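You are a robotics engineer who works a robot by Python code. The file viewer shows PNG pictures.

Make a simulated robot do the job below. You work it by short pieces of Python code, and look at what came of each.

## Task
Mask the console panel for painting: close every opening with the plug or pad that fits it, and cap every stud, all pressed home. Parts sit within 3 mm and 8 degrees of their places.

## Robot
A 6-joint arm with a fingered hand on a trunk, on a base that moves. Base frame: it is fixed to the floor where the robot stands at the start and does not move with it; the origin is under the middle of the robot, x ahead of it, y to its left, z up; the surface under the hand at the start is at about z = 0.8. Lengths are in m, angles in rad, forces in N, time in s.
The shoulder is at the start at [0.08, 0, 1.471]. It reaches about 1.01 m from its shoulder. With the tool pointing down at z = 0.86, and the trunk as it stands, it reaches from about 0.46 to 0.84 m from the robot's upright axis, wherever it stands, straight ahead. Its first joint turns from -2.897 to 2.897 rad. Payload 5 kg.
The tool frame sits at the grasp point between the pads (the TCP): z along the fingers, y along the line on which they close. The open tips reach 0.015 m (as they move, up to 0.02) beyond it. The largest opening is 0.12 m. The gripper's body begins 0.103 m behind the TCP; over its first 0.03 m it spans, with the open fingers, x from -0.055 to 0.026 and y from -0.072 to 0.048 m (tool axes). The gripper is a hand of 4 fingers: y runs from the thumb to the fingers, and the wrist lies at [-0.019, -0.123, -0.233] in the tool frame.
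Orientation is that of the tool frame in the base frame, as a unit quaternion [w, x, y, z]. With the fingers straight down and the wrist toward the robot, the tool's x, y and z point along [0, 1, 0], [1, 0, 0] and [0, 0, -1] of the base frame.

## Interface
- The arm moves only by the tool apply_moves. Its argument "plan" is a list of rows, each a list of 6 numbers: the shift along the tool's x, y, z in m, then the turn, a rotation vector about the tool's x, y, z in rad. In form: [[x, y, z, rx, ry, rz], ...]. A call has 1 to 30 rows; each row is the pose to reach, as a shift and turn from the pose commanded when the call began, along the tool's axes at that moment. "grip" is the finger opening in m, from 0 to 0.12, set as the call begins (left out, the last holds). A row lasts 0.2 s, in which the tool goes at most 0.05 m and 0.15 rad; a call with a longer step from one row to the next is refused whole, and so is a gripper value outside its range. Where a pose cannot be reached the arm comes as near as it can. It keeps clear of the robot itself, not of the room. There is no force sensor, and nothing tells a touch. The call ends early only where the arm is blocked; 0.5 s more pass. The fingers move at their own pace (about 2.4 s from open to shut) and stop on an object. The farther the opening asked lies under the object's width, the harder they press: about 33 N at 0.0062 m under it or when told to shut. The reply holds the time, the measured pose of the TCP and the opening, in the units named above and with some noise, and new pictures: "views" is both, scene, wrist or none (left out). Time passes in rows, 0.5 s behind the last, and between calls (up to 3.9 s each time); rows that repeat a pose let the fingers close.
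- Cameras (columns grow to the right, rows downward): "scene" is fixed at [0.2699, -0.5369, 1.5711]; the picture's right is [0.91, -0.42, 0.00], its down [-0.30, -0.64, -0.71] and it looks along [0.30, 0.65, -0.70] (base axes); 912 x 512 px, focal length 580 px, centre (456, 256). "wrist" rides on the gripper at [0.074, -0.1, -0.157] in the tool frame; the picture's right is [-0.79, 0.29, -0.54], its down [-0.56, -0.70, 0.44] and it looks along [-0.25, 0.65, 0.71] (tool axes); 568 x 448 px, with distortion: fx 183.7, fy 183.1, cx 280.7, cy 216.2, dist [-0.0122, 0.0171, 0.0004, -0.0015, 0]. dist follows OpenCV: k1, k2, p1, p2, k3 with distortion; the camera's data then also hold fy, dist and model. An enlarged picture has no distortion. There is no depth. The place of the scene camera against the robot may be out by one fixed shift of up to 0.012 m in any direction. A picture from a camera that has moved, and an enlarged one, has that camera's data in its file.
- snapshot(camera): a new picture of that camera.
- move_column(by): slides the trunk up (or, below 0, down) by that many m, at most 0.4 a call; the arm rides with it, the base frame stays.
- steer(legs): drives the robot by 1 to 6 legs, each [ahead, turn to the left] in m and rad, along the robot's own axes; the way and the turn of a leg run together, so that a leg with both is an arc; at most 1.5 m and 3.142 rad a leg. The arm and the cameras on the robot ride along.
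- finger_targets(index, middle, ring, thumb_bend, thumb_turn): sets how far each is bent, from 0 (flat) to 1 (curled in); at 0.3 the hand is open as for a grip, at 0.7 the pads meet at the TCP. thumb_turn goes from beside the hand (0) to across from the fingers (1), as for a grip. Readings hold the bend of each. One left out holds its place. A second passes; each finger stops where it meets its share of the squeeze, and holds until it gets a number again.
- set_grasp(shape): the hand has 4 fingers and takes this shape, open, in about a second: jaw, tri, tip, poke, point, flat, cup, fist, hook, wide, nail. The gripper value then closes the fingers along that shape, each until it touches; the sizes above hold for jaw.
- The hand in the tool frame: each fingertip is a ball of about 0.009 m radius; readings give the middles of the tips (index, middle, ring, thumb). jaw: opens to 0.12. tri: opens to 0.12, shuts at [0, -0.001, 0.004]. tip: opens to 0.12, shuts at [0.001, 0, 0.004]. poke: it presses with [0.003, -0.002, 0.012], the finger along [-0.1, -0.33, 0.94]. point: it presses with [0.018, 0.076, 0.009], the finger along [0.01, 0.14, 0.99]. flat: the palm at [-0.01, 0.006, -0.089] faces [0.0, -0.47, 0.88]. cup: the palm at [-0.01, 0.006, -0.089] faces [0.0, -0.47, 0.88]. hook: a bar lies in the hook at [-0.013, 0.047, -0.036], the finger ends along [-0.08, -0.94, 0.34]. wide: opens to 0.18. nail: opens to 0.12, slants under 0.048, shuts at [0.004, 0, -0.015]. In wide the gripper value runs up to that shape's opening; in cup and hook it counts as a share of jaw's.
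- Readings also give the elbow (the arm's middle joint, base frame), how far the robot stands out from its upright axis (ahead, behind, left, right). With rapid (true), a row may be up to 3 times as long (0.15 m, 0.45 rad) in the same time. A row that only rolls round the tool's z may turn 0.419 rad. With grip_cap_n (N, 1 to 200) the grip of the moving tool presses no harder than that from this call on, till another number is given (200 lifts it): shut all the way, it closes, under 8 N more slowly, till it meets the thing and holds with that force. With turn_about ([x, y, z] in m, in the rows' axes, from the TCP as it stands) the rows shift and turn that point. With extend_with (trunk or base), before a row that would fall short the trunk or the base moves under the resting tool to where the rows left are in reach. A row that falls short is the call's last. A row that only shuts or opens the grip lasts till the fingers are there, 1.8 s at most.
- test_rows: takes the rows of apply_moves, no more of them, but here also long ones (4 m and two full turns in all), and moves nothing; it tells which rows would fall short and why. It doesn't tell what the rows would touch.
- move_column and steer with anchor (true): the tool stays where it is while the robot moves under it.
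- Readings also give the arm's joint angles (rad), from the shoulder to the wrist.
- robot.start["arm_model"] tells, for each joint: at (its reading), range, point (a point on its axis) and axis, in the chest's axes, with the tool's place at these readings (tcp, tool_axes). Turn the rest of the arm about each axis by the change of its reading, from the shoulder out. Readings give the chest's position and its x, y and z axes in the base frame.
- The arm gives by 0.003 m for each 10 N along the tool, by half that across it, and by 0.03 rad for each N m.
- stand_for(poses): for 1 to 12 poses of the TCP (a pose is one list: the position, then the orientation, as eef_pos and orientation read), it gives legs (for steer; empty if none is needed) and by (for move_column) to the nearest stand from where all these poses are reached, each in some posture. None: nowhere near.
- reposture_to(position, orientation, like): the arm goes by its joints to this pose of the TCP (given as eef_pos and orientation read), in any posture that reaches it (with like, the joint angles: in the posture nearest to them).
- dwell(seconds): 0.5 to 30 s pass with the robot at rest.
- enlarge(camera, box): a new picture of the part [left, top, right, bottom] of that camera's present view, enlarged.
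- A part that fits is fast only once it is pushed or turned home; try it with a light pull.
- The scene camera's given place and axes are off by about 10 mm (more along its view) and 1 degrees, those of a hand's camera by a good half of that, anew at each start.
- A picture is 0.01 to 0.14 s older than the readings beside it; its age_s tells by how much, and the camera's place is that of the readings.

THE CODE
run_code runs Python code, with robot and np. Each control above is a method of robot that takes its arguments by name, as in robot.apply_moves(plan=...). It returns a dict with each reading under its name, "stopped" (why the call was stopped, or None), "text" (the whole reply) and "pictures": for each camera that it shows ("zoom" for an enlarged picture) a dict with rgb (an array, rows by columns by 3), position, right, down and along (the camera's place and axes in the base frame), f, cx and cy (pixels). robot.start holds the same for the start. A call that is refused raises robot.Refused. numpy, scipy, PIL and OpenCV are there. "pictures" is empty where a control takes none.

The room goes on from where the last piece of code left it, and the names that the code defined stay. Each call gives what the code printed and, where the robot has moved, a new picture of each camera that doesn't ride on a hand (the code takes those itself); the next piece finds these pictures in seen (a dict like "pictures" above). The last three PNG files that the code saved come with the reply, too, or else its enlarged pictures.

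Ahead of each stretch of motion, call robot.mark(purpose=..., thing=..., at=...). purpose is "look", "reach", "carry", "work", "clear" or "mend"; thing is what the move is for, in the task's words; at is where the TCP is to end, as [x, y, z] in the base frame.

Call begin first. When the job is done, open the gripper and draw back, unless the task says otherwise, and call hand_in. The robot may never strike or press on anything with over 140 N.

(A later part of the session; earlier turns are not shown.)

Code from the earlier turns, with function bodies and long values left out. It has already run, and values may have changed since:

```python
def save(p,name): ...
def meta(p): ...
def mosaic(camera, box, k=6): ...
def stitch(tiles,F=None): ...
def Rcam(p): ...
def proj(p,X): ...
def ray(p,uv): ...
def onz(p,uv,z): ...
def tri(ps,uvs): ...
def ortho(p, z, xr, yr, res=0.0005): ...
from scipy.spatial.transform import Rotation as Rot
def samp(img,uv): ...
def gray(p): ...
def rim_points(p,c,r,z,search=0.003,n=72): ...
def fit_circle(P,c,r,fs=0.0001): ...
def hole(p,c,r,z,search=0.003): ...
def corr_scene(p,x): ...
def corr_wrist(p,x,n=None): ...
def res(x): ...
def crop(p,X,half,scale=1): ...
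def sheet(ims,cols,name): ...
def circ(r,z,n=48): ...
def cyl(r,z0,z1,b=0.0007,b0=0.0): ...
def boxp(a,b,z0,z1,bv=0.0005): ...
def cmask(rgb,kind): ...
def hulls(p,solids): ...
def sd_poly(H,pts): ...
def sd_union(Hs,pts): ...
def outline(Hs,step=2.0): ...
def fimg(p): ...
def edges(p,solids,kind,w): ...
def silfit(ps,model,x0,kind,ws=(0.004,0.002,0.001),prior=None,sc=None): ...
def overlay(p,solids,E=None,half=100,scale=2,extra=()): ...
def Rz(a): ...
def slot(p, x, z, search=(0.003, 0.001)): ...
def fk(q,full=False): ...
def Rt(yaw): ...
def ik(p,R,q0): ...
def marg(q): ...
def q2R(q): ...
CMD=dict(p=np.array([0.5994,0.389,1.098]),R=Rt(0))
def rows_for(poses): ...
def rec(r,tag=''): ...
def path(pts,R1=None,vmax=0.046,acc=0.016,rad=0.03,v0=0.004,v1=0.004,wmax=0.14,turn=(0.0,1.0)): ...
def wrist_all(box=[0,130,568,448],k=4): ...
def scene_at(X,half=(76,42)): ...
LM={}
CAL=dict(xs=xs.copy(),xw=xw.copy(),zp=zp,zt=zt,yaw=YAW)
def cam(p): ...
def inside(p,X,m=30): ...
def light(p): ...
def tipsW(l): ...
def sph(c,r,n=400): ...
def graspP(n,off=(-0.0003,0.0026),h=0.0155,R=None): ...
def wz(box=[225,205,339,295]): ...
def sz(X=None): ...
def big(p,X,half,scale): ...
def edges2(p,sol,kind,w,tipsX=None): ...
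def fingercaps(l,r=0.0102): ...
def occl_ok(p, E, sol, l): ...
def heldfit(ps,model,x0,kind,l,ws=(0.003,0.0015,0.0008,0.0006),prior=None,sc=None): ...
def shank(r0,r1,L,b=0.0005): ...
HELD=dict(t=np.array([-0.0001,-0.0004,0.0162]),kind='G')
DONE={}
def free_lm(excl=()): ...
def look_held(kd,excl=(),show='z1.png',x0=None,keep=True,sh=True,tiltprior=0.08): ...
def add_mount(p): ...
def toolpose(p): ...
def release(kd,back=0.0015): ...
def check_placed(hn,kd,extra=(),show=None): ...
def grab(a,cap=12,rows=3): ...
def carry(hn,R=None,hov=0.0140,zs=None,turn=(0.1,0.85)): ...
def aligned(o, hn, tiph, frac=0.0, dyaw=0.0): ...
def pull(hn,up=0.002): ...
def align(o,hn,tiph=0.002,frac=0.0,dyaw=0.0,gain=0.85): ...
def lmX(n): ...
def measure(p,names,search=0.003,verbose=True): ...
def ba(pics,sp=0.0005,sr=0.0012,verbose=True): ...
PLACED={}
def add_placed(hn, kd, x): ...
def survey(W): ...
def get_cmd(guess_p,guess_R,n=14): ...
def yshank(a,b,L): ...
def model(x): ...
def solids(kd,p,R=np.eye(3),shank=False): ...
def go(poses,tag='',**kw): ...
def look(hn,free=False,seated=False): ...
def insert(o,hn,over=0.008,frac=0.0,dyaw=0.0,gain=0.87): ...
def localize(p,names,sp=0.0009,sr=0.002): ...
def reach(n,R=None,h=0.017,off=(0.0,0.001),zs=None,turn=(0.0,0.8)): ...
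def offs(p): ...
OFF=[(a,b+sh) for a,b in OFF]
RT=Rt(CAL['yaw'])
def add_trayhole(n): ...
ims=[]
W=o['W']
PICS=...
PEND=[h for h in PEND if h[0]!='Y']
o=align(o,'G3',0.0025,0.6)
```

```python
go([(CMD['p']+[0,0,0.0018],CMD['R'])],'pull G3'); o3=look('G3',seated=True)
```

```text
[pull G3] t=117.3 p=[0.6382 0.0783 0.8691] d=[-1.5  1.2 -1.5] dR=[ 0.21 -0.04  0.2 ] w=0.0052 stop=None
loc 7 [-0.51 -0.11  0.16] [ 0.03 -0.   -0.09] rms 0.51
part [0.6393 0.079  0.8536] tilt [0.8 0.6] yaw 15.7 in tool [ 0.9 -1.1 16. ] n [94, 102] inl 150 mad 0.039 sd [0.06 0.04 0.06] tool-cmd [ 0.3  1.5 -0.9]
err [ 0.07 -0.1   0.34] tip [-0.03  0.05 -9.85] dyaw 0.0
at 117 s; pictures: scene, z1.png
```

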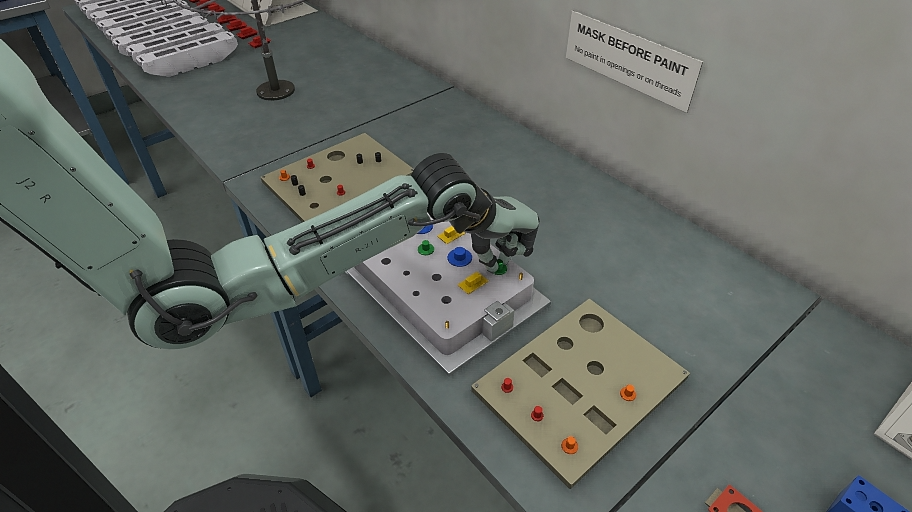

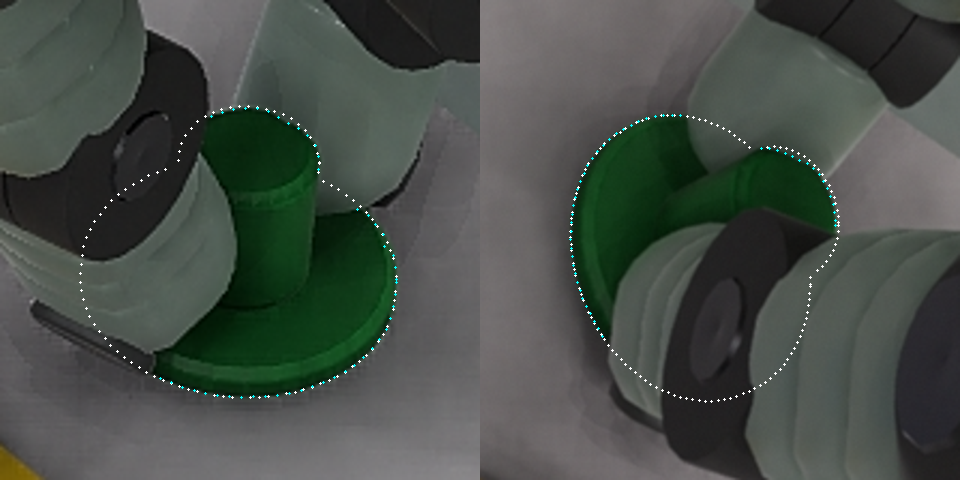

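```python
DONE['G3']='gB'; PEND.append('G3')
def fetch(n,hn,prev,cap=15,h=0.0165,off=(0.0011,-0.0005),t=(0.0013,-0.0008,0.016),hov=0.0138,R=None):
    release(prev,back=0.002); a=reach(n,h=h,off=off,zs=0.918); save(wz(),'z2.png')
    if np.abs(a['corr']).max()>0.004: raise RuntimeError('large correction')
    grab(a,cap,rows=4); HELD['t']=np.array(t); o=carry(hn,R,hov=hov); add_trayhole(n); survey(o['W']); return o
o=fetch('oB','O3','G')
```

```text
[clear] t=118.7 p=[0.6411 0.0773 0.8927] d=[1.4 0.2 0.1] dR=[ 0.23 -0.2   0.04] w=0.0235 stop=None
[reach oB] t=121.3 p=[ 0.7103 -0.2032  0.832 ] d=[-0.  -2.1  0.8] dR=[ 0.2  -0.3   0.03] w=0.0258 stop=None
loc 5 [0.56 1.06 1.49] [ 0.03  0.03 -0.03] rms 0.46
tool-cmd [ 0.4 -1.5  0.9] part in tool [ 1.6  0.3 16.7] tips [[0.001, 0.0227, 0.0047], [-0.0104, -0.0043, -0.0555], [-0.0331, -0.0079, -0.0662], [0.0003, -0.0245, 0.0038]]
[close oB] t=122.5 p=[ 0.7115 -0.2008  0.8322] d=[ 0.4 -0.4  1.2] dR=[ 0.11 -0.23  0.03] w=0.0084 stop=None
[[0.0011, 0.0119, 0.0046], [-0.0112, -0.0053, -0.0567], [-0.0333, -0.0083, -0.0676], [0.0001, -0.0135, 0.0036]]
[hover O3] t=125.7 p=[0.5363 0.1044 0.8837] d=[-0.8  0.5  1. ] dR=[-0.16 -0.02 -0.22] w=0.0081 stop=None
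[[0.0011, 0.0119, 0.0046], [-0.0103, -0.0031, -0.0687], [-0.0329, -0.0046, -0.0766], [-0.0002, -0.012, 0.0031]]
loc 14 [-1.86  0.25 -0.19] [ 0.03  0.02 -0.02] rms 0.45
part [0.5369 0.1054 0.8679] tilt [-0.5  3. ] yaw 15.3 in tool [ 1.3  0.5 15.8] n [96, 101] inl 137 mad 0.089 sd [0.06 0.06 0.08] tool-cmd [-0.4  0.1  0.9]
err [ 1.46  0.06 14.64] tip [ 0.92 -0.03  4.46] dyaw 0.0
at 126 s; pictures: scene, z2.png, z1.png
```

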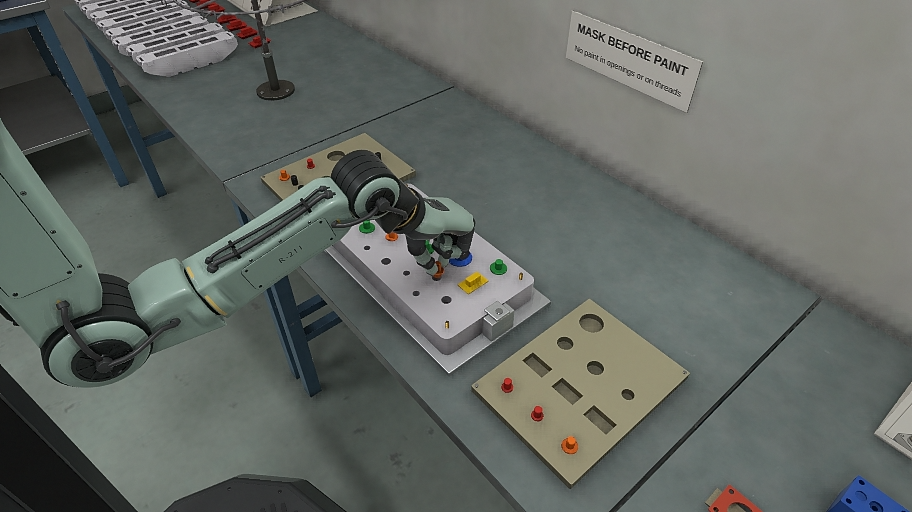

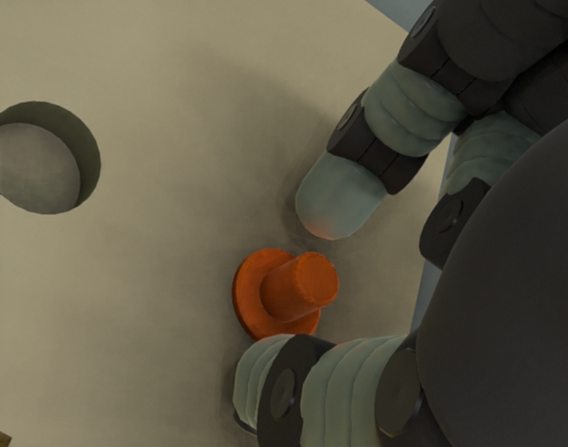

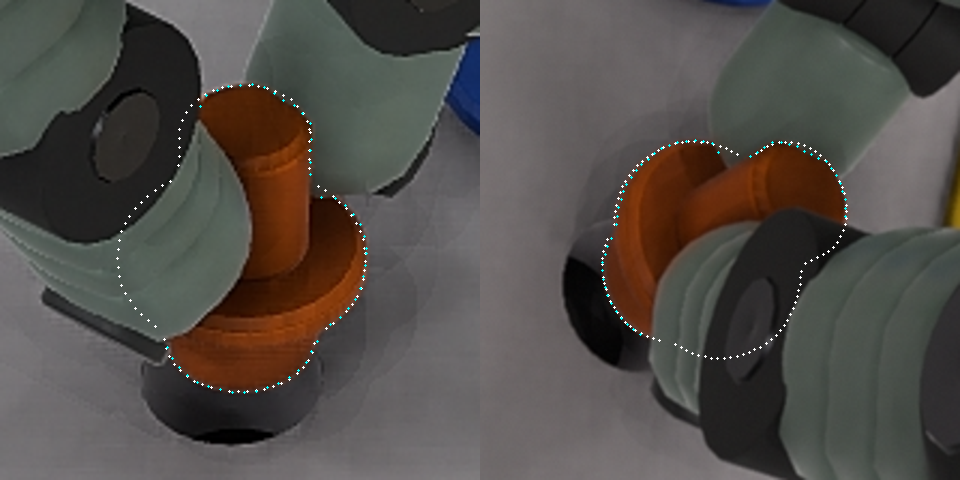

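```python
def finish(o,hn,tol=0.0022,frac=0.0):
    if np.hypot(*o['tip'][:2])>tol or np.hypot(*o['x'][3:5])>np.radians(4):
        o=align(o,hn,0.0025+(0.014 if HELD['kind']=='K' else 0),0.8 if np.hypot(*o['x'][3:5])>np.radians(2.5) else 0); OFF.pop()
        if np.hypot(*o['tip'][:2])>tol: print('NOT CENTRED'); return o
    o2=insert(o,hn)
    if o2['err'][2]>0.0013: print('NOT SEATED'); return o2
    o3=pull(hn,0.003); print('RISE',round((o3['err'][2]-o2['err'][2])*1000,2))
    if o3['err'][2]-o2['err'][2]<0.0005: DONE[hn]=HELD['n']; PEND.append(hn); print('HOLDS')
    return o3
o3=finish(o,'O3')
```

```text
[press O3] t=127.4 p=[0.5345 0.1033 0.8691] d=[-1.8 -0.6  9. ] dR=[-0.1  -0.5  -0.22] w=0.0088 stop=None
[[0.0025, 0.0112, 0.0043], [-0.0103, -0.0031, -0.0687], [-0.0329, -0.0046, -0.0766], [0.0001, -0.0129, 0.0032]]
loc 14 [-0.12  0.16  0.03] [-0.    0.05  0.06] rms 0.46
part [0.5357 0.1053 0.8535] tilt [-1.1  1.2] yaw 15.3 in tool [ 1.1  0.  14.2] n [77, 91] inl 142 mad 0.086 sd [0.08 0.06 0.08] tool-cmd [-0.4  0.3  7.6]
err [ 0.34 -0.    0.3 ] tip [ 0.14 -0.2  -9.89] dyaw 0.0
[pull O3] t=128.3 p=[0.5351 0.1043 0.8681] d=[-1.2  0.4 -3. ] dR=[-0.09  0.07 -0.13] w=0.0083 stop=None
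[[0.0019, 0.0123, 0.0044], [-0.0103, -0.0031, -0.0687], [-0.0329, -0.0046, -0.0766], [0.0001, -0.0129, 0.0032]]
loc 14 [-0.12  0.46  0.53] [ 0.03 -0.06 -0.05] rms 0.69
part [0.5355 0.1054 0.8536] tilt [-0.9  0.8] yaw 15.3 in tool [ 0.9  0.5 15.7] n [82, 92] inl 126 mad 0.061 sd [0.07 0.05 0.07] tool-cmd [-1.   0.5 -1.8]
err [0.13 0.06 0.34] tip [-0.02 -0.1  -9.86] dyaw 0.0
RISE 0.03
HOLDS
at 128 s; pictures: scene, z1.png
```

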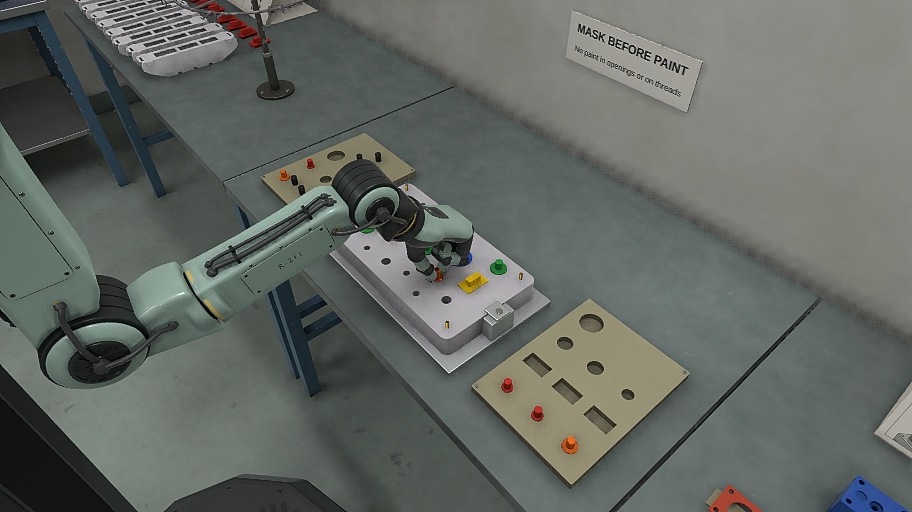

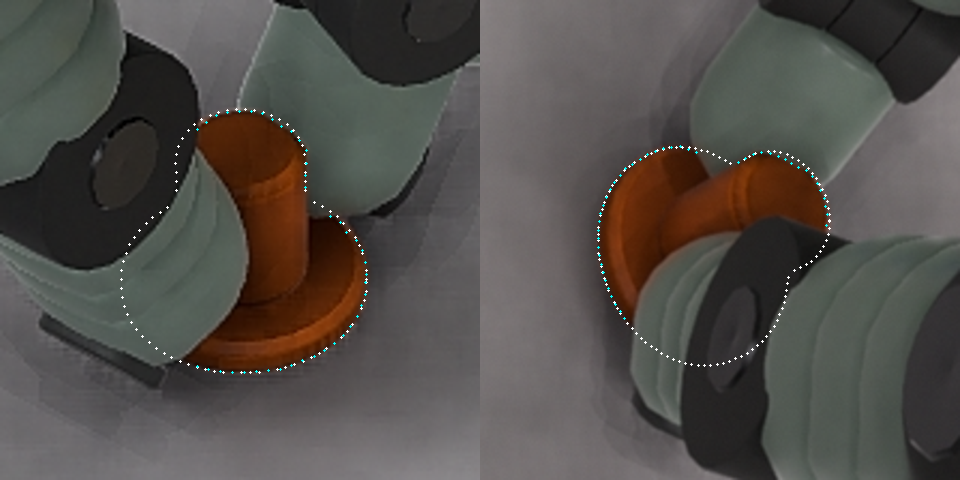

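```python
RP=Rot.from_rotvec(-np.radians(2.3)*RT[:,0]).as_matrix()@RT
o=fetch('oA','O4','O',t=(0.0013,0.0,0.016),R=RP)
```

```text
[clear] t=130.5 p=[0.5352 0.1044 0.8925] d=[-1.1  0.5 -0.6] dR=[-0.   -0.   -0.13] w=0.0239 stop=None
[reach oA] t=133.4 p=[ 0.5893 -0.2357  0.83  ] d=[ 0.3 -0.6 -1. ] dR=[-0.   -0.   -0.06] w=0.0269 stop=None
loc 5 [0.27 0.05 0.17] [ 0.04 -0.07 -0.04] rms 0.19
tool-cmd [ 0.7  0.3 -0.5] part in tool [ 0.4 -2.3 15.2] tips [[0.001, 0.0224, 0.0051], [-0.0113, -0.003, -0.0546], [-0.0338, -0.0093, -0.0664], [0.0002, -0.0238, 0.0026]]
[close oA] t=134.6 p=[ 0.5879 -0.2361  0.832 ] d=[ 0.4  0.2 -0.3] dR=[-0.   -0.   -0.13] w=0.0073 stop=None
[[0.002, 0.0109, 0.0046], [-0.0122, -0.004, -0.0562], [-0.0327, -0.0081, -0.0656], [-0.0001, -0.0157, 0.0034]]
[hover O4] t=137.6 p=[0.5296 0.0494 0.8825] d=[-0.1 -0.5  0.2] dR=[ 0.1  -0.06 -0.06] w=0.0076 stop=None
[[0.0014, 0.0098, 0.0051], [-0.0103, -0.0029, -0.0687], [-0.0332, -0.0048, -0.077], [0.0006, -0.0155, 0.0031]]
loc 10 [-0.88  0.88 -0.76] [-0.    0.04  0.04] rms 0.4
part [0.529  0.0498 0.8659] tilt [ 0.7 -1. ] yaw 15.4 in tool [ 0.9 -1.3 17. ] n [96, 91] inl 135 mad 0.081 sd [0.06 0.05 0.07] tool-cmd [ 0.2 -0.8  0.6]
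err [-0.49 -2.05 12.7 ] tip [-0.32 -1.93  2.51] dyaw 0.0
PLACED G3 [ 0.11 -0.2   0.61] tilt [1.6 0.7 0. ] 0.039
at 138 s; pictures: scene, z2.png, z1.png
```

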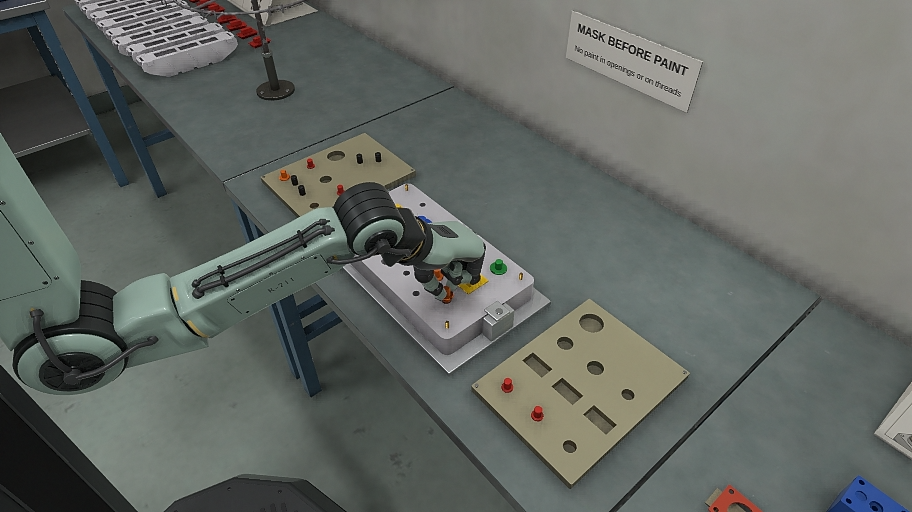

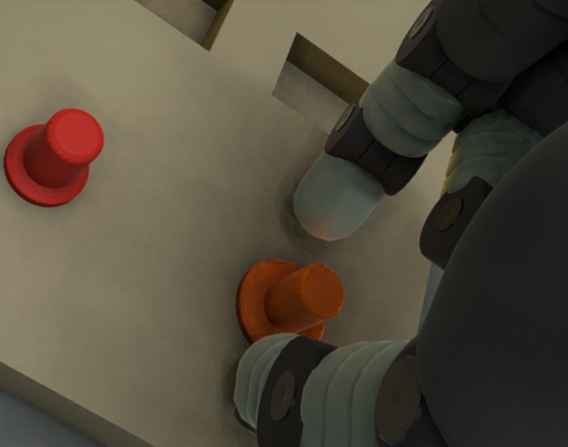

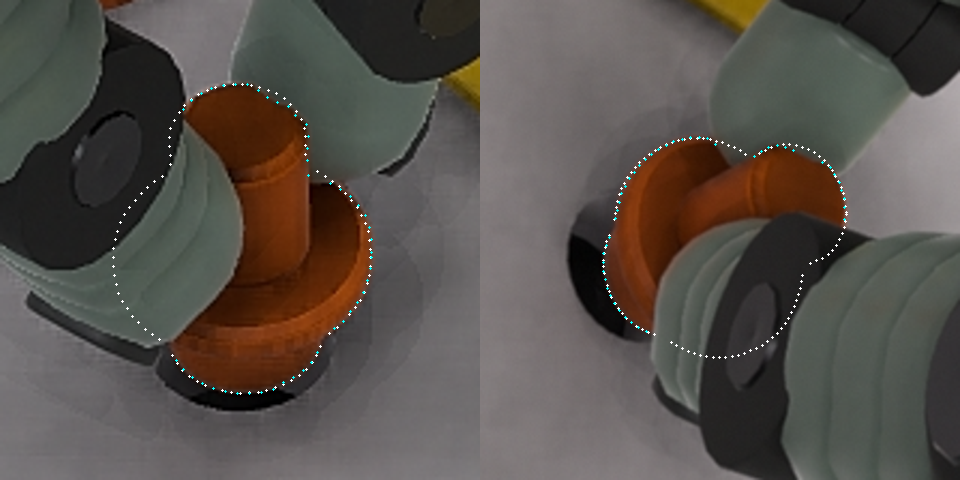

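```python
o3=finish(o,'O4')
```

```text
[press O4] t=139.3 p=[0.5298 0.0519 0.868 ] d=[-0.1  0.4  6.4] dR=[ 0.15 -0.38 -0.13] w=0.0082 stop=None
[[0.0014, 0.0098, 0.0051], [-0.0103, -0.0029, -0.0687], [-0.0332, -0.0048, -0.077], [0.0006, -0.0155, 0.0031]]
loc 11 [ 1.06 -0.19  0.96] [-0.04  0.06  0.04] rms 0.46
part [0.5295 0.0518 0.8533] tilt [0.2 0. ] yaw 15.4 in tool [ 0.7 -1.7 15.4] n [86, 94] inl 128 mad 0.057 sd [0.07 0.05 0.06] tool-cmd [ 0.7 -0.2  7.2]
err [ 0.01 -0.01  0.11] tip [  0.     0.03 -10.09] dyaw 0.0
[pull O4] t=140.2 p=[0.5291 0.052  0.8707] d=[-0.8  0.5 -1.9] dR=[0.01 0.01 0.03] w=0.0074 stop=None
[[0.0014, 0.0098, 0.0051], [-0.0103, -0.0029, -0.0687], [-0.0332, -0.0048, -0.077], [0.0006, -0.0155, 0.0031]]
loc 11 [ 2.07  0.61 -0.09] [-0.03 -0.05 -0.03] rms 0.44
part [0.5294 0.0518 0.8535] tilt [-0.1 -0.6] yaw 15.5 in tool [ 0.3 -1.1 17.2] n [87, 85] inl 126 mad 0.041 sd [0.07 0.05 0.06] tool-cmd [-0.1 -0.  -1.9]
err [-0.15 -0.04  0.28] tip [-0.05 -0.06 -9.92] dyaw 0.0
RISE 0.17
HOLDS
at 140 s; pictures: scene, z1.png
```

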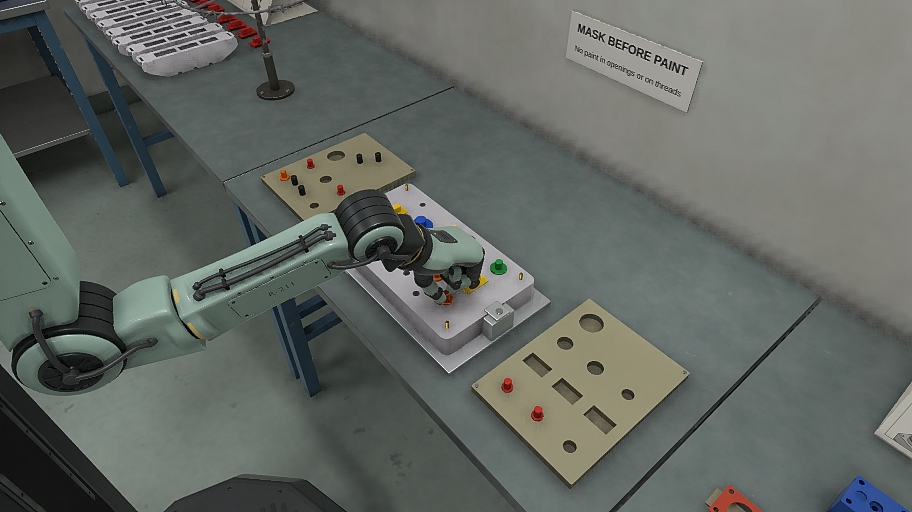

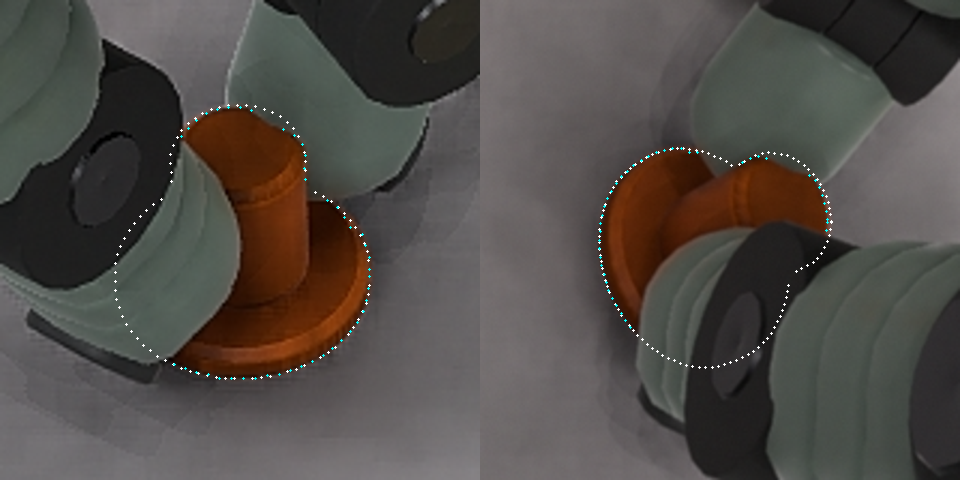

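```python
RP=Rot.from_rotvec(-np.radians(1.8)*RT[:,0]).as_matrix()@RT
ok=True
for hn in('R2','R3','R1','O2','S1','S3','S4','S2','R4'):
    p=lmX(hn); t=robot.test_rows(plan=rows_for([(np.r_[p[:2],0.921],RP),(p+[0,0,0.03],RP),(p+[0,0,0.006],RP)]))['text'].split('\n')[0]; print(hn,t); ok&=('every' in t) or hn[0]=='S'
if ok: o=fetch('rB','R2','O',h=0.016,t=(0.001,-0.0006,0.016),R=RP)
```

```text
R2 every row is in reach
R3 every row is in reach
R1 every row is in reach
O2 every row is in reach
S1 every row is in reach
S3 every row is in reach
S4 every row is in reach
S2 every row is in reach
R4 every row is in reach
[clear] t=142.7 p=[0.5291 0.0516 0.8936] d=[-0.8  0.1 -1. ] dR=[ 0.1  -0.06 -0.06] w=0.0253 stop=None
[reach rB] t=145.2 p=[ 0.5721 -0.1778  0.8294] d=[ 0.8 -1.5 -1.6] dR=[ 0.02 -0.16  0.19] w=0.0284 stop=None
loc 3 [ 0.08 -0.34  1.33] [ 0.01 -0.1  -0.05] rms 0.24
tool-cmd [ 0.6 -0.8  0.1] part in tool [ 2.  -0.8 15.7] tips [[0.0013, 0.023, 0.0055], [-0.0108, -0.0047, -0.0558], [-0.0336, -0.0082, -0.0647], [-0.0006, -0.0235, 0.0026]]
[close rB] t=147.5 p=[ 0.5703 -0.1756  0.8319] d=[-0.6 -0.   0.7] dR=[ 0.02 -0.16  0.19] w=0.0079 stop=None
[[0.0014, 0.0108, 0.0053], [-0.0113, -0.0043, -0.0687], [-0.0326, -0.0075, -0.0756], [-0.0002, -0.0129, 0.0031]]
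[hover R2] t=150.5 p=[0.4932 0.1353 0.883 ] d=[-0.  -0.1  0.3] dR=[-0.08 -0.01 -0.13] w=0.0079 stop=None
[[0.0014, 0.0108, 0.0053], [-0.0109, -0.0032, -0.0688], [-0.0335, -0.0061, -0.0768], [-0.0002, -0.0129, 0.0031]]
loc 11 [-0.22  0.24  0.23] [-0.06  0.02  0.04] rms 0.55
part [0.4932 0.1352 0.8681] tilt [-0.8 -0.2] yaw 15.3 in tool [ 0.1 -0.2 14.8] n [86, 87] inl 132 mad 0.084 sd [0.05 0.05 0.08] tool-cmd [-0.3 -0.2  0.2]
err [ 0.54 -0.74 14.83] tip [ 0.58 -0.88  4.63] dyaw 0.0
at 150 s; pictures: scene, z2.png, z1.png
```

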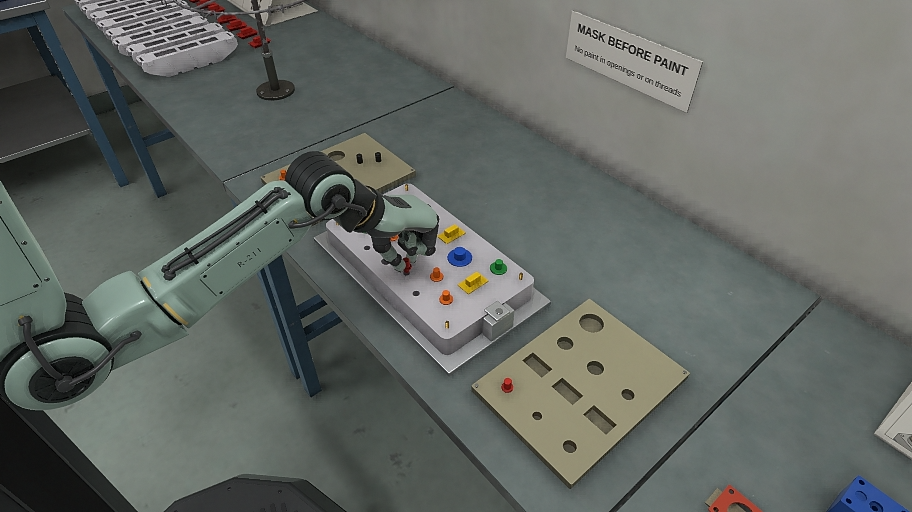

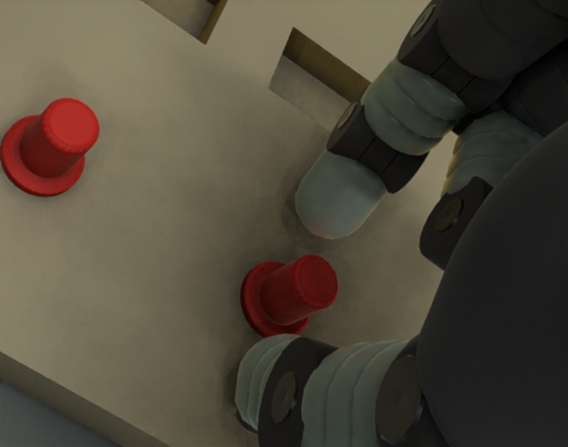

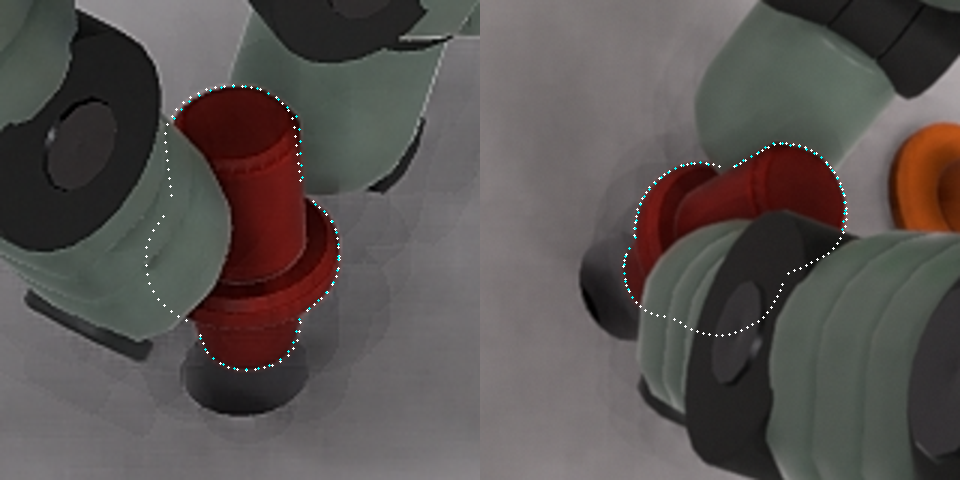

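```python
o3=finish(o,'R2')
```

```text
[press R2] t=152.1 p=[0.4929 0.1361 0.8683] d=[ 0.2 -0.   8.5] dR=[-0.06 -0.17 -0.13] w=0.0087 stop=None
[[0.0019, 0.0115, 0.0034], [-0.0105, -0.0022, -0.0695], [-0.0327, -0.005, -0.0782], [-0.0002, -0.0129, 0.0031]]
loc 9 [-0.59  0.85  0.49] [-0.09  0.   -0.04] rms 0.7
part [0.4928 0.1362 0.8535] tilt [-1.7  1.3] yaw 15.3 in tool [-0.  -0.7 14. ] n [81, 80] inl 128 mad 0.098 sd [0.08 0.07 0.09] tool-cmd [0.3 0.1 7.7]
err [0.11 0.18 0.25] tip [-0.11 -0.13 -9.94] dyaw 0.0
[pull R2] t=153.1 p=[0.4925 0.1354 0.8686] d=[-0.2 -0.7 -2.2] dR=[-0.26  0.13 -0.13] w=0.0084 stop=None
[[0.0024, 0.012, 0.0055], [-0.0105, -0.0022, -0.0695], [-0.0327, -0.005, -0.0782], [0.0003, -0.0127, 0.0031]]
loc 10 [1.1  0.07 0.82] [ 0.   -0.   -0.09] rms 0.65
part [0.4927 0.1361 0.8534] tilt [-1.3  0.7] yaw 15.3 in tool [ 0.1 -0.2 15.3] n [83, 81] inl 124 mad 0.096 sd [0.07 0.07 0.09] tool-cmd [-0.2 -0.2 -2.1]
err [0.06 0.13 0.19] tip [ -0.06  -0.11 -10.01] dyaw 0.0
RISE -0.07
HOLDS
at 153 s; pictures: scene, z1.png
```

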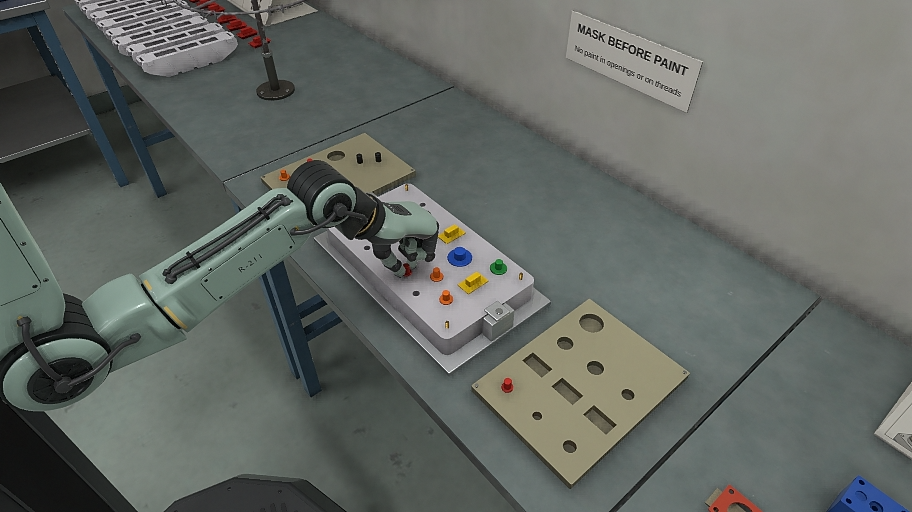

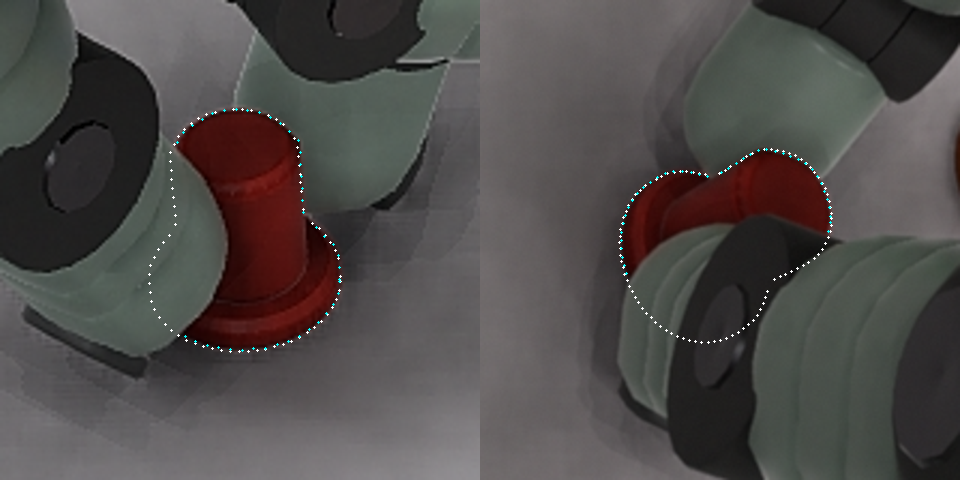

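```python
o=fetch('rA','R3','R',h=0.0168,off=(0.0008,-0.0005),t=(0.0007,-0.0005,0.016),R=RP)
```

```text
[clear] t=154.6 p=[0.4925 0.1368 0.8932] d=[-0.2  0.7  0.4] dR=[-0.05 -0.17 -0.22] w=0.0237 stop=None
[reach rA] t=157.0 p=[ 0.5556 -0.1163  0.833 ] d=[ 1.2 -0.   1.3] dR=[ 0.09 -0.07  0.19] w=0.0236 stop=None
loc 3 [ 0.2  -0.64  0.99] [-0.01 -0.11  0.  ] rms 0.35
tool-cmd [ 1.1 -0.3  1. ] part in tool [ 1.2 -1.  17.4] tips [[0.0005, 0.0234, 0.0049], [-0.0118, -0.0043, -0.0561], [-0.0333, -0.0077, -0.0656], [0.0007, -0.0229, 0.004]]
[close rA] t=159.1 p=[ 0.5537 -0.1153  0.8319] d=[-0.1  0.7  0.8] dR=[ 0.02 -0.16  0.19] w=0.0044 stop=None
[[0.005, 0.01, 0.0061], [-0.0123, -0.004, -0.0678], [-0.0333, -0.0068, -0.0768], [-0.001, -0.013, 0.0032]]
[hover R3] t=161.8 p=[0.4901 0.0858 0.8826] d=[-0.3  0.7  0.1] dR=[-0.33  0.04 -0.22] w=0.0038 stop=None
[[0.005, 0.01, 0.0061], [-0.0123, -0.0029, -0.0689], [-0.0328, -0.0051, -0.0781], [0.0029, -0.014, 0.0039]]
loc 9 [-0.2   0.15 -0.4 ] [-0.04 -0.   -0.  ] rms 0.37
part [0.4893 0.0871 0.8667] tilt [2.6 0.6] yaw 15.3 in tool [ 2.1 -0.8 16.2] n [86, 80] inl 124 mad 0.084 sd [0.05 0.04 0.08] tool-cmd [-0.2  0.1  0.4]
err [-0.79  1.6  13.42] tip [-0.89  2.07  3.23] dyaw 0.0
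at 162 s; pictures: scene, z2.png, z1.png
```

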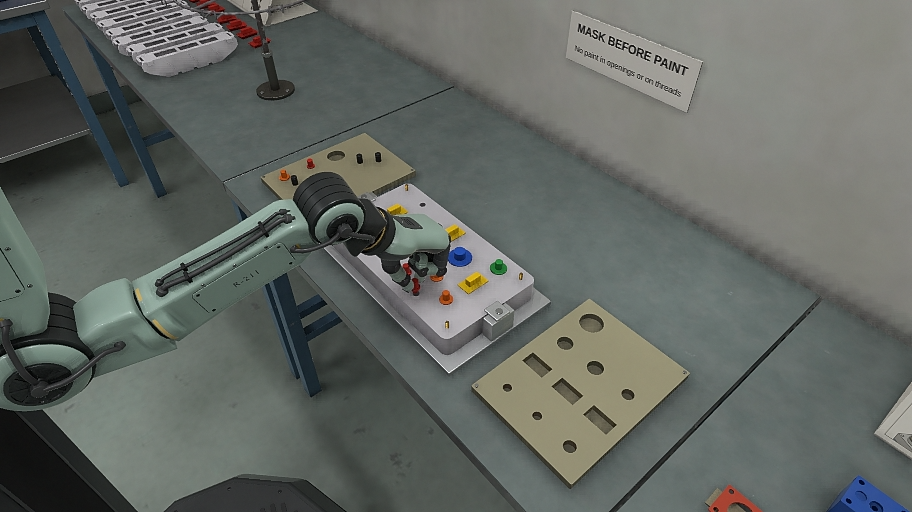

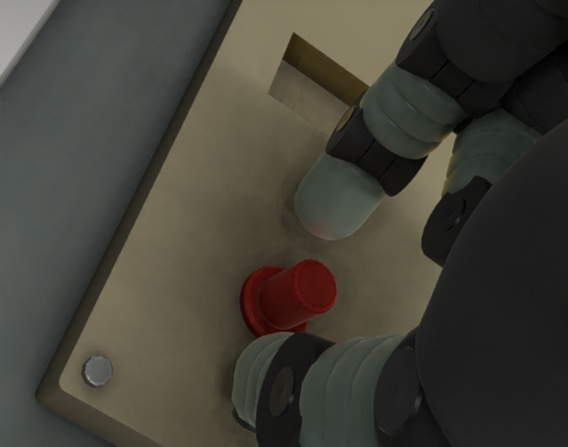

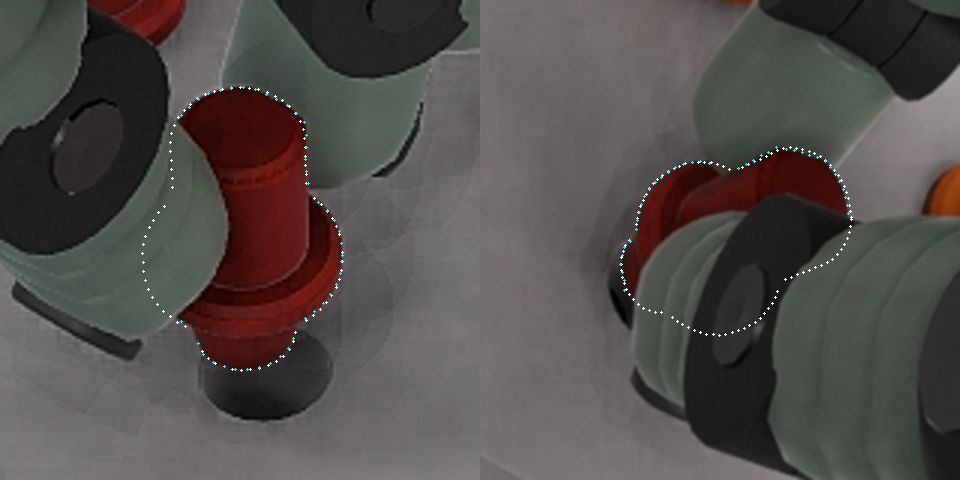

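```python
o3=finish(o,'R3',tol=0.002)
```

```text
[align R3] t=162.3 p=[0.4908 0.0844 0.8826] d=[-0.2  0.2  0.8] dR=[-0.03 -0.15 -0.16] w=0.0038 stop=None
loc 9 [ 0.3  -0.23  0.28] [ 0.02 -0.03  0.06] rms 0.6
part [0.4906 0.0855 0.8662] tilt [0.8 0.1] yaw 15.3 in tool [ 2.1 -0.8 16.3] n [89, 80] inl 117 mad 0.091 sd [0.06 0.05 0.08] tool-cmd [ 0.4 -0.1  0.7]
err [ 0.56  0.01 12.96] tip [0.55 0.15 2.76] dyaw 0.0
[press R3] t=164.1 p=[0.4923 0.0847 0.8684] d=[1.8 0.7 7.5] dR=[ 0.26 -0.52 -0.06] w=0.004 stop=None
[[0.0052, 0.01, 0.004], [-0.0123, -0.0029, -0.0689], [-0.0328, -0.0051, -0.0781], [0.0029, -0.014, 0.0039]]
loc 10 [ 0.44  0.15 -0.48] [-0.01  0.02 -0.14] rms 0.39
part [0.4901 0.0855 0.8534] tilt [-0.3  0.7] yaw 15.4 in tool [ 1.9 -1.2 15.1] n [83, 72] inl 118 mad 0.083 sd [0.08 0.07 0.11] tool-cmd [0.6 0.3 7.7]
err [0.05 0.   0.15] tip [ -0.07  -0.04 -10.05] dyaw 0.0
[pull R3] t=165.0 p=[0.4902 0.0851 0.8691] d=[-0.3  1.1 -2.8] dR=[ 0.04 -0.06 -0.25] w=0.0044 stop=None
[[0.0052, 0.01, 0.004], [-0.0123, -0.0029, -0.0689], [-0.0328, -0.0051, -0.0781], [0.0012, -0.0139, 0.0025]]
loc 10 [0.87 1.35 0.21] [ 0.1  -0.02 -0.15] rms 0.41
part [0.4901 0.0852 0.8536] tilt [2.2 0.7] yaw 15.3 in tool [ 1.9 -0.8 16.2] n [82, 77] inl 110 mad 0.093 sd [0.07 0.06 0.08] tool-cmd [ 0.2  0.1 -2. ]
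err [-0.01 -0.23  0.35] tip [-0.13  0.16 -9.85] dyaw 0.0
RISE 0.2
HOLDS
at 165 s; pictures: scene, z1.png
```

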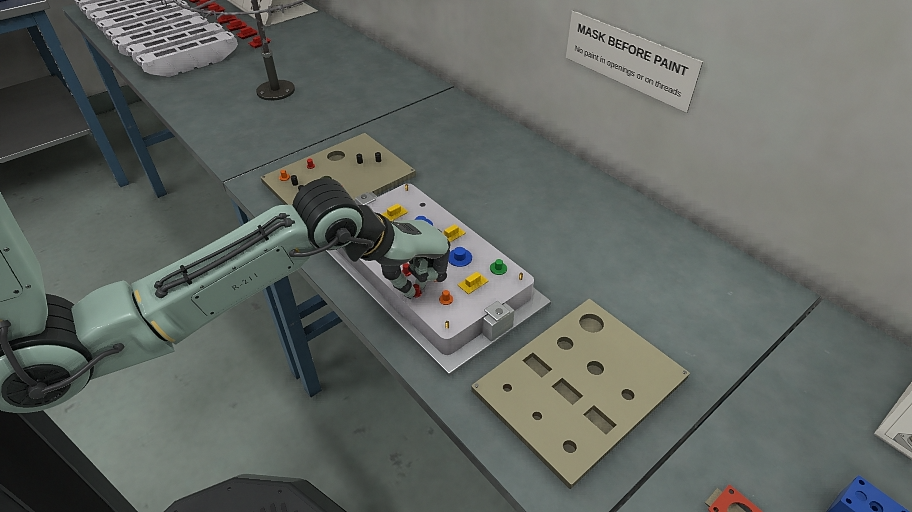

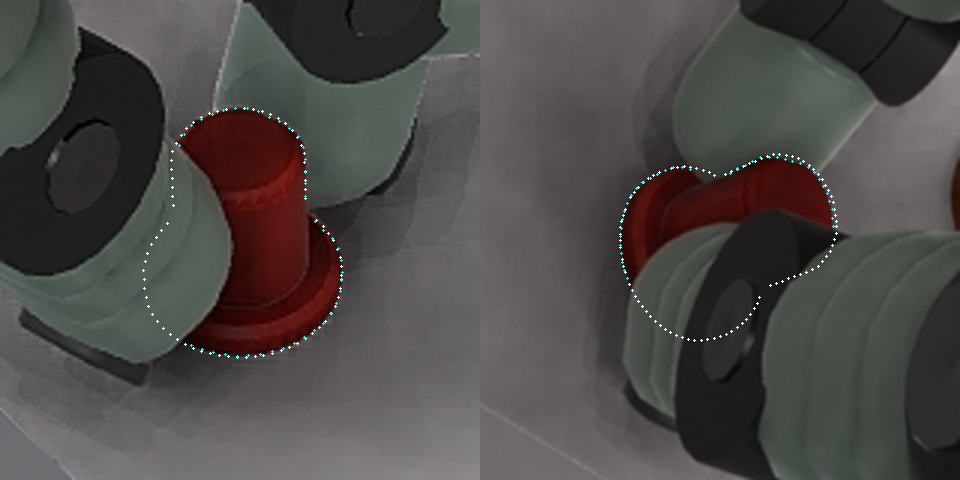

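```python
ba(PICS,sp=0.0009); RT=Rt(CAL['yaw']); RP=Rot.from_rotvec(-np.radians(1.8)*RT[:,0]).as_matrix()@RT
o=fetch('oD','O2','R',h=0.0168,off=(0.0012,-0.0005),t=(0.001,-0.0005,0.016),R=RP)
```

```text
xs [ 0.0142  0.0095 -0.0092  0.0105  0.      0.0032] xw [-0.0058 -0.0063 -0.0025  0.0108 -0.0071  0.0046] zp,zt [0.8532 0.8153] yaw 15.49 rms 0.44 max shift 0.31
[clear] t=167.5 p=[0.4912 0.0832 0.8936] d=[ 0.7 -0.8 -0.3] dR=[ 0.06 -0.22 -0.16] w=0.0208 stop=None
[reach oD] t=170.9 p=[0.3705 0.5487 0.8327] d=[ 0.7  1.  -0.1] dR=[-0.16 -0.02  0.2 ] w=0.0239 stop=None
loc 5 [ 0.56 -0.2  -0.66] [ 0.09 -0.07  0.06] rms 1.13
tool-cmd [ 0.3  0.9 -1.4] part in tool [ 0.7 -0.1 16.2] tips [[0.0023, 0.0228, 0.0054], [-0.0108, -0.0047, -0.0553], [-0.0329, -0.0082, -0.0658], [0.0, -0.0247, 0.0038]]
[close oD] t=173.0 p=[0.3692 0.5475 0.831 ] d=[-1.1  0.3 -2.4] dR=[-0.07 -0.09  0.2 ] w=0.0051 stop=None
[[0.0049, 0.01, 0.0061], [-0.0113, -0.0026, -0.0689], [-0.0335, -0.0071, -0.0768], [-0.001, -0.0143, 0.0036]]
[hover O2] t=176.5 p=[0.4707 0.1757 0.8839] d=[-0.3 -1.2  1. ] dR=[-0.01  0.08  0.04] w=0.0057 stop=None
[[0.0024, 0.0104, 0.005], [-0.0113, -0.0016, -0.07], [-0.0331, -0.0056, -0.0778], [0.0008, -0.0149, 0.0031]]
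loc 12 [-0.3  -0.65 -1.32] [ 0.01 -0.01 -0.01] rms 0.55
part [0.4699 0.1775 0.8677] tilt [ 1.8 -0.3] yaw 15.5 in tool [ 2.2 -1.5 15.3] n [86, 97] inl 130 mad 0.081 sd [0.06 0.06 0.07] tool-cmd [ 0.4 -1.2  0.2]
err [-0.85 -0.11 14.52] tip [-0.8   0.21  4.33] dyaw 0.0
PLACED O4 [-0.03  0.13  0.31] tilt [-0.1 -1.   0. ] 0.045
PLACED R3 [0.23 0.14 0.15] tilt [3.  0.5 0. ] 0.044
at 176 s; pictures: scene, z2.png, z1.png
```

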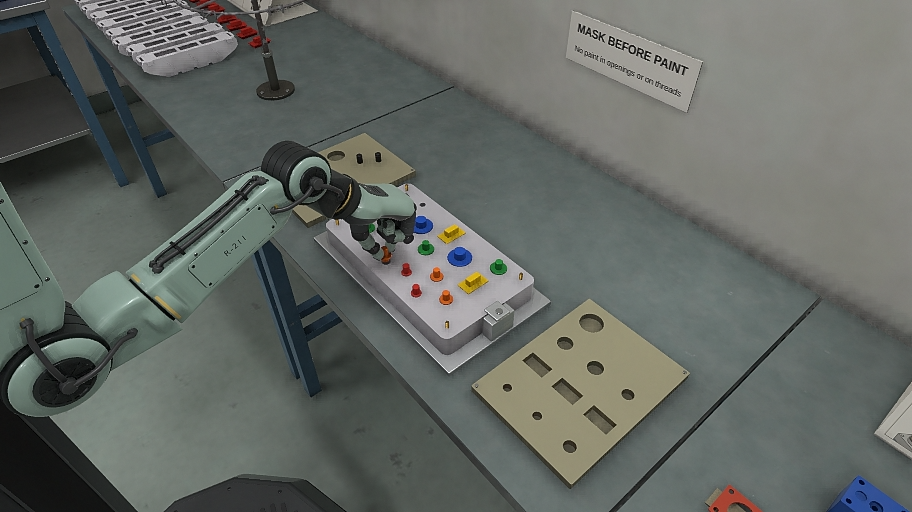

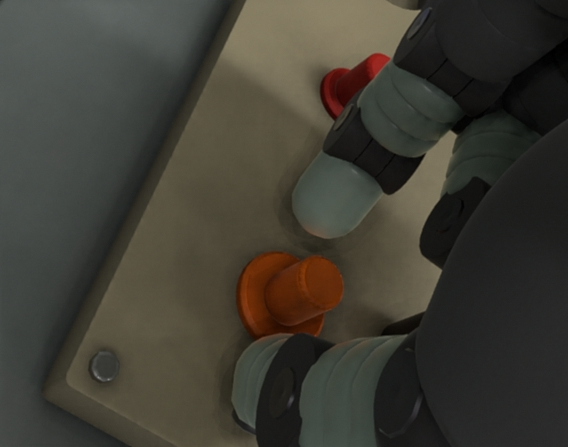

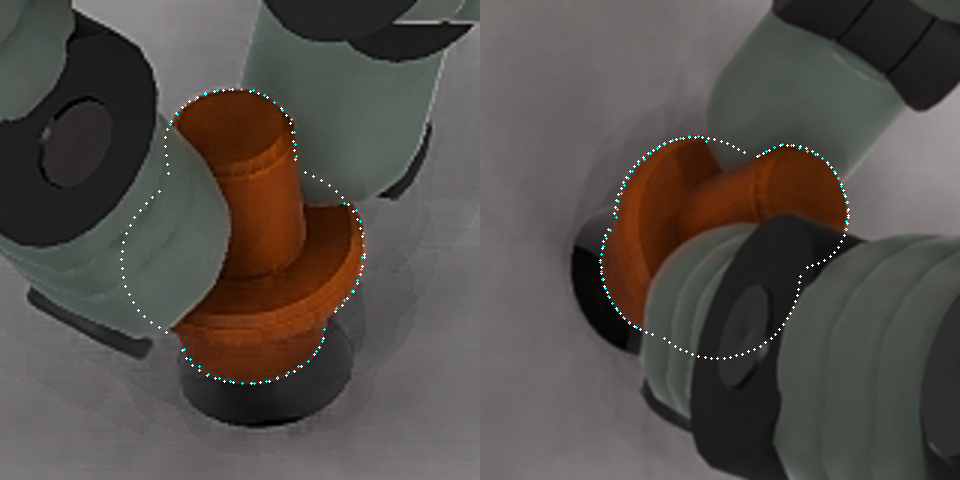

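```python
o3=finish(o,'O2')
```

```text
[press O2] t=178.2 p=[0.4723 0.1757 0.8677] d=[ 0.6 -1.   7.4] dR=[ 0.03 -0.24  0.04] w=0.0057 stop=None
[[0.0024, 0.0104, 0.005], [-0.0113, -0.0016, -0.07], [-0.0331, -0.0056, -0.0778], [0.0008, -0.0149, 0.0031]]
loc 12 [ 0.08  0.69 -0.44] [ 0.06 -0.05  0.04] rms 0.48
part [0.4708 0.1776 0.8532] tilt [-0.5 -0.7] yaw 15.5 in tool [ 1.6 -1.7 14.4] n [80, 90] inl 130 mad 0.062 sd [0.09 0.06 0.07] tool-cmd [ 0.6 -0.3  7.3]
err [0.05 0.01 0.03] tip [  0.18  -0.08 -10.17] dyaw 0.0
[pull O2] t=179.1 p=[0.4718 0.1771 0.8687] d=[ 0.1  0.4 -2.6] dR=[-0.19  0.22 -0.12] w=0.0058 stop=None
[[0.0024, 0.0104, 0.005], [-0.0113, -0.0016, -0.07], [-0.0331, -0.0056, -0.0778], [0.0008, -0.0149, 0.0031]]
loc 12 [0.37 0.8  0.2 ] [ 0.05 -0.   -0.01] rms 0.44
part [0.4708 0.1777 0.8534] tilt [-1.5 -1.1] yaw 15.5 in tool [ 1.4 -1.7 15.7] n [83, 90] inl 130 mad 0.077 sd [0.08 0.06 0.07] tool-cmd [ 0.6  0.1 -2.2]
err [0.06 0.11 0.24] tip [ 0.25 -0.17 -9.95] dyaw 0.0
RISE 0.21
HOLDS
at 179 s; pictures: scene, z1.png
```

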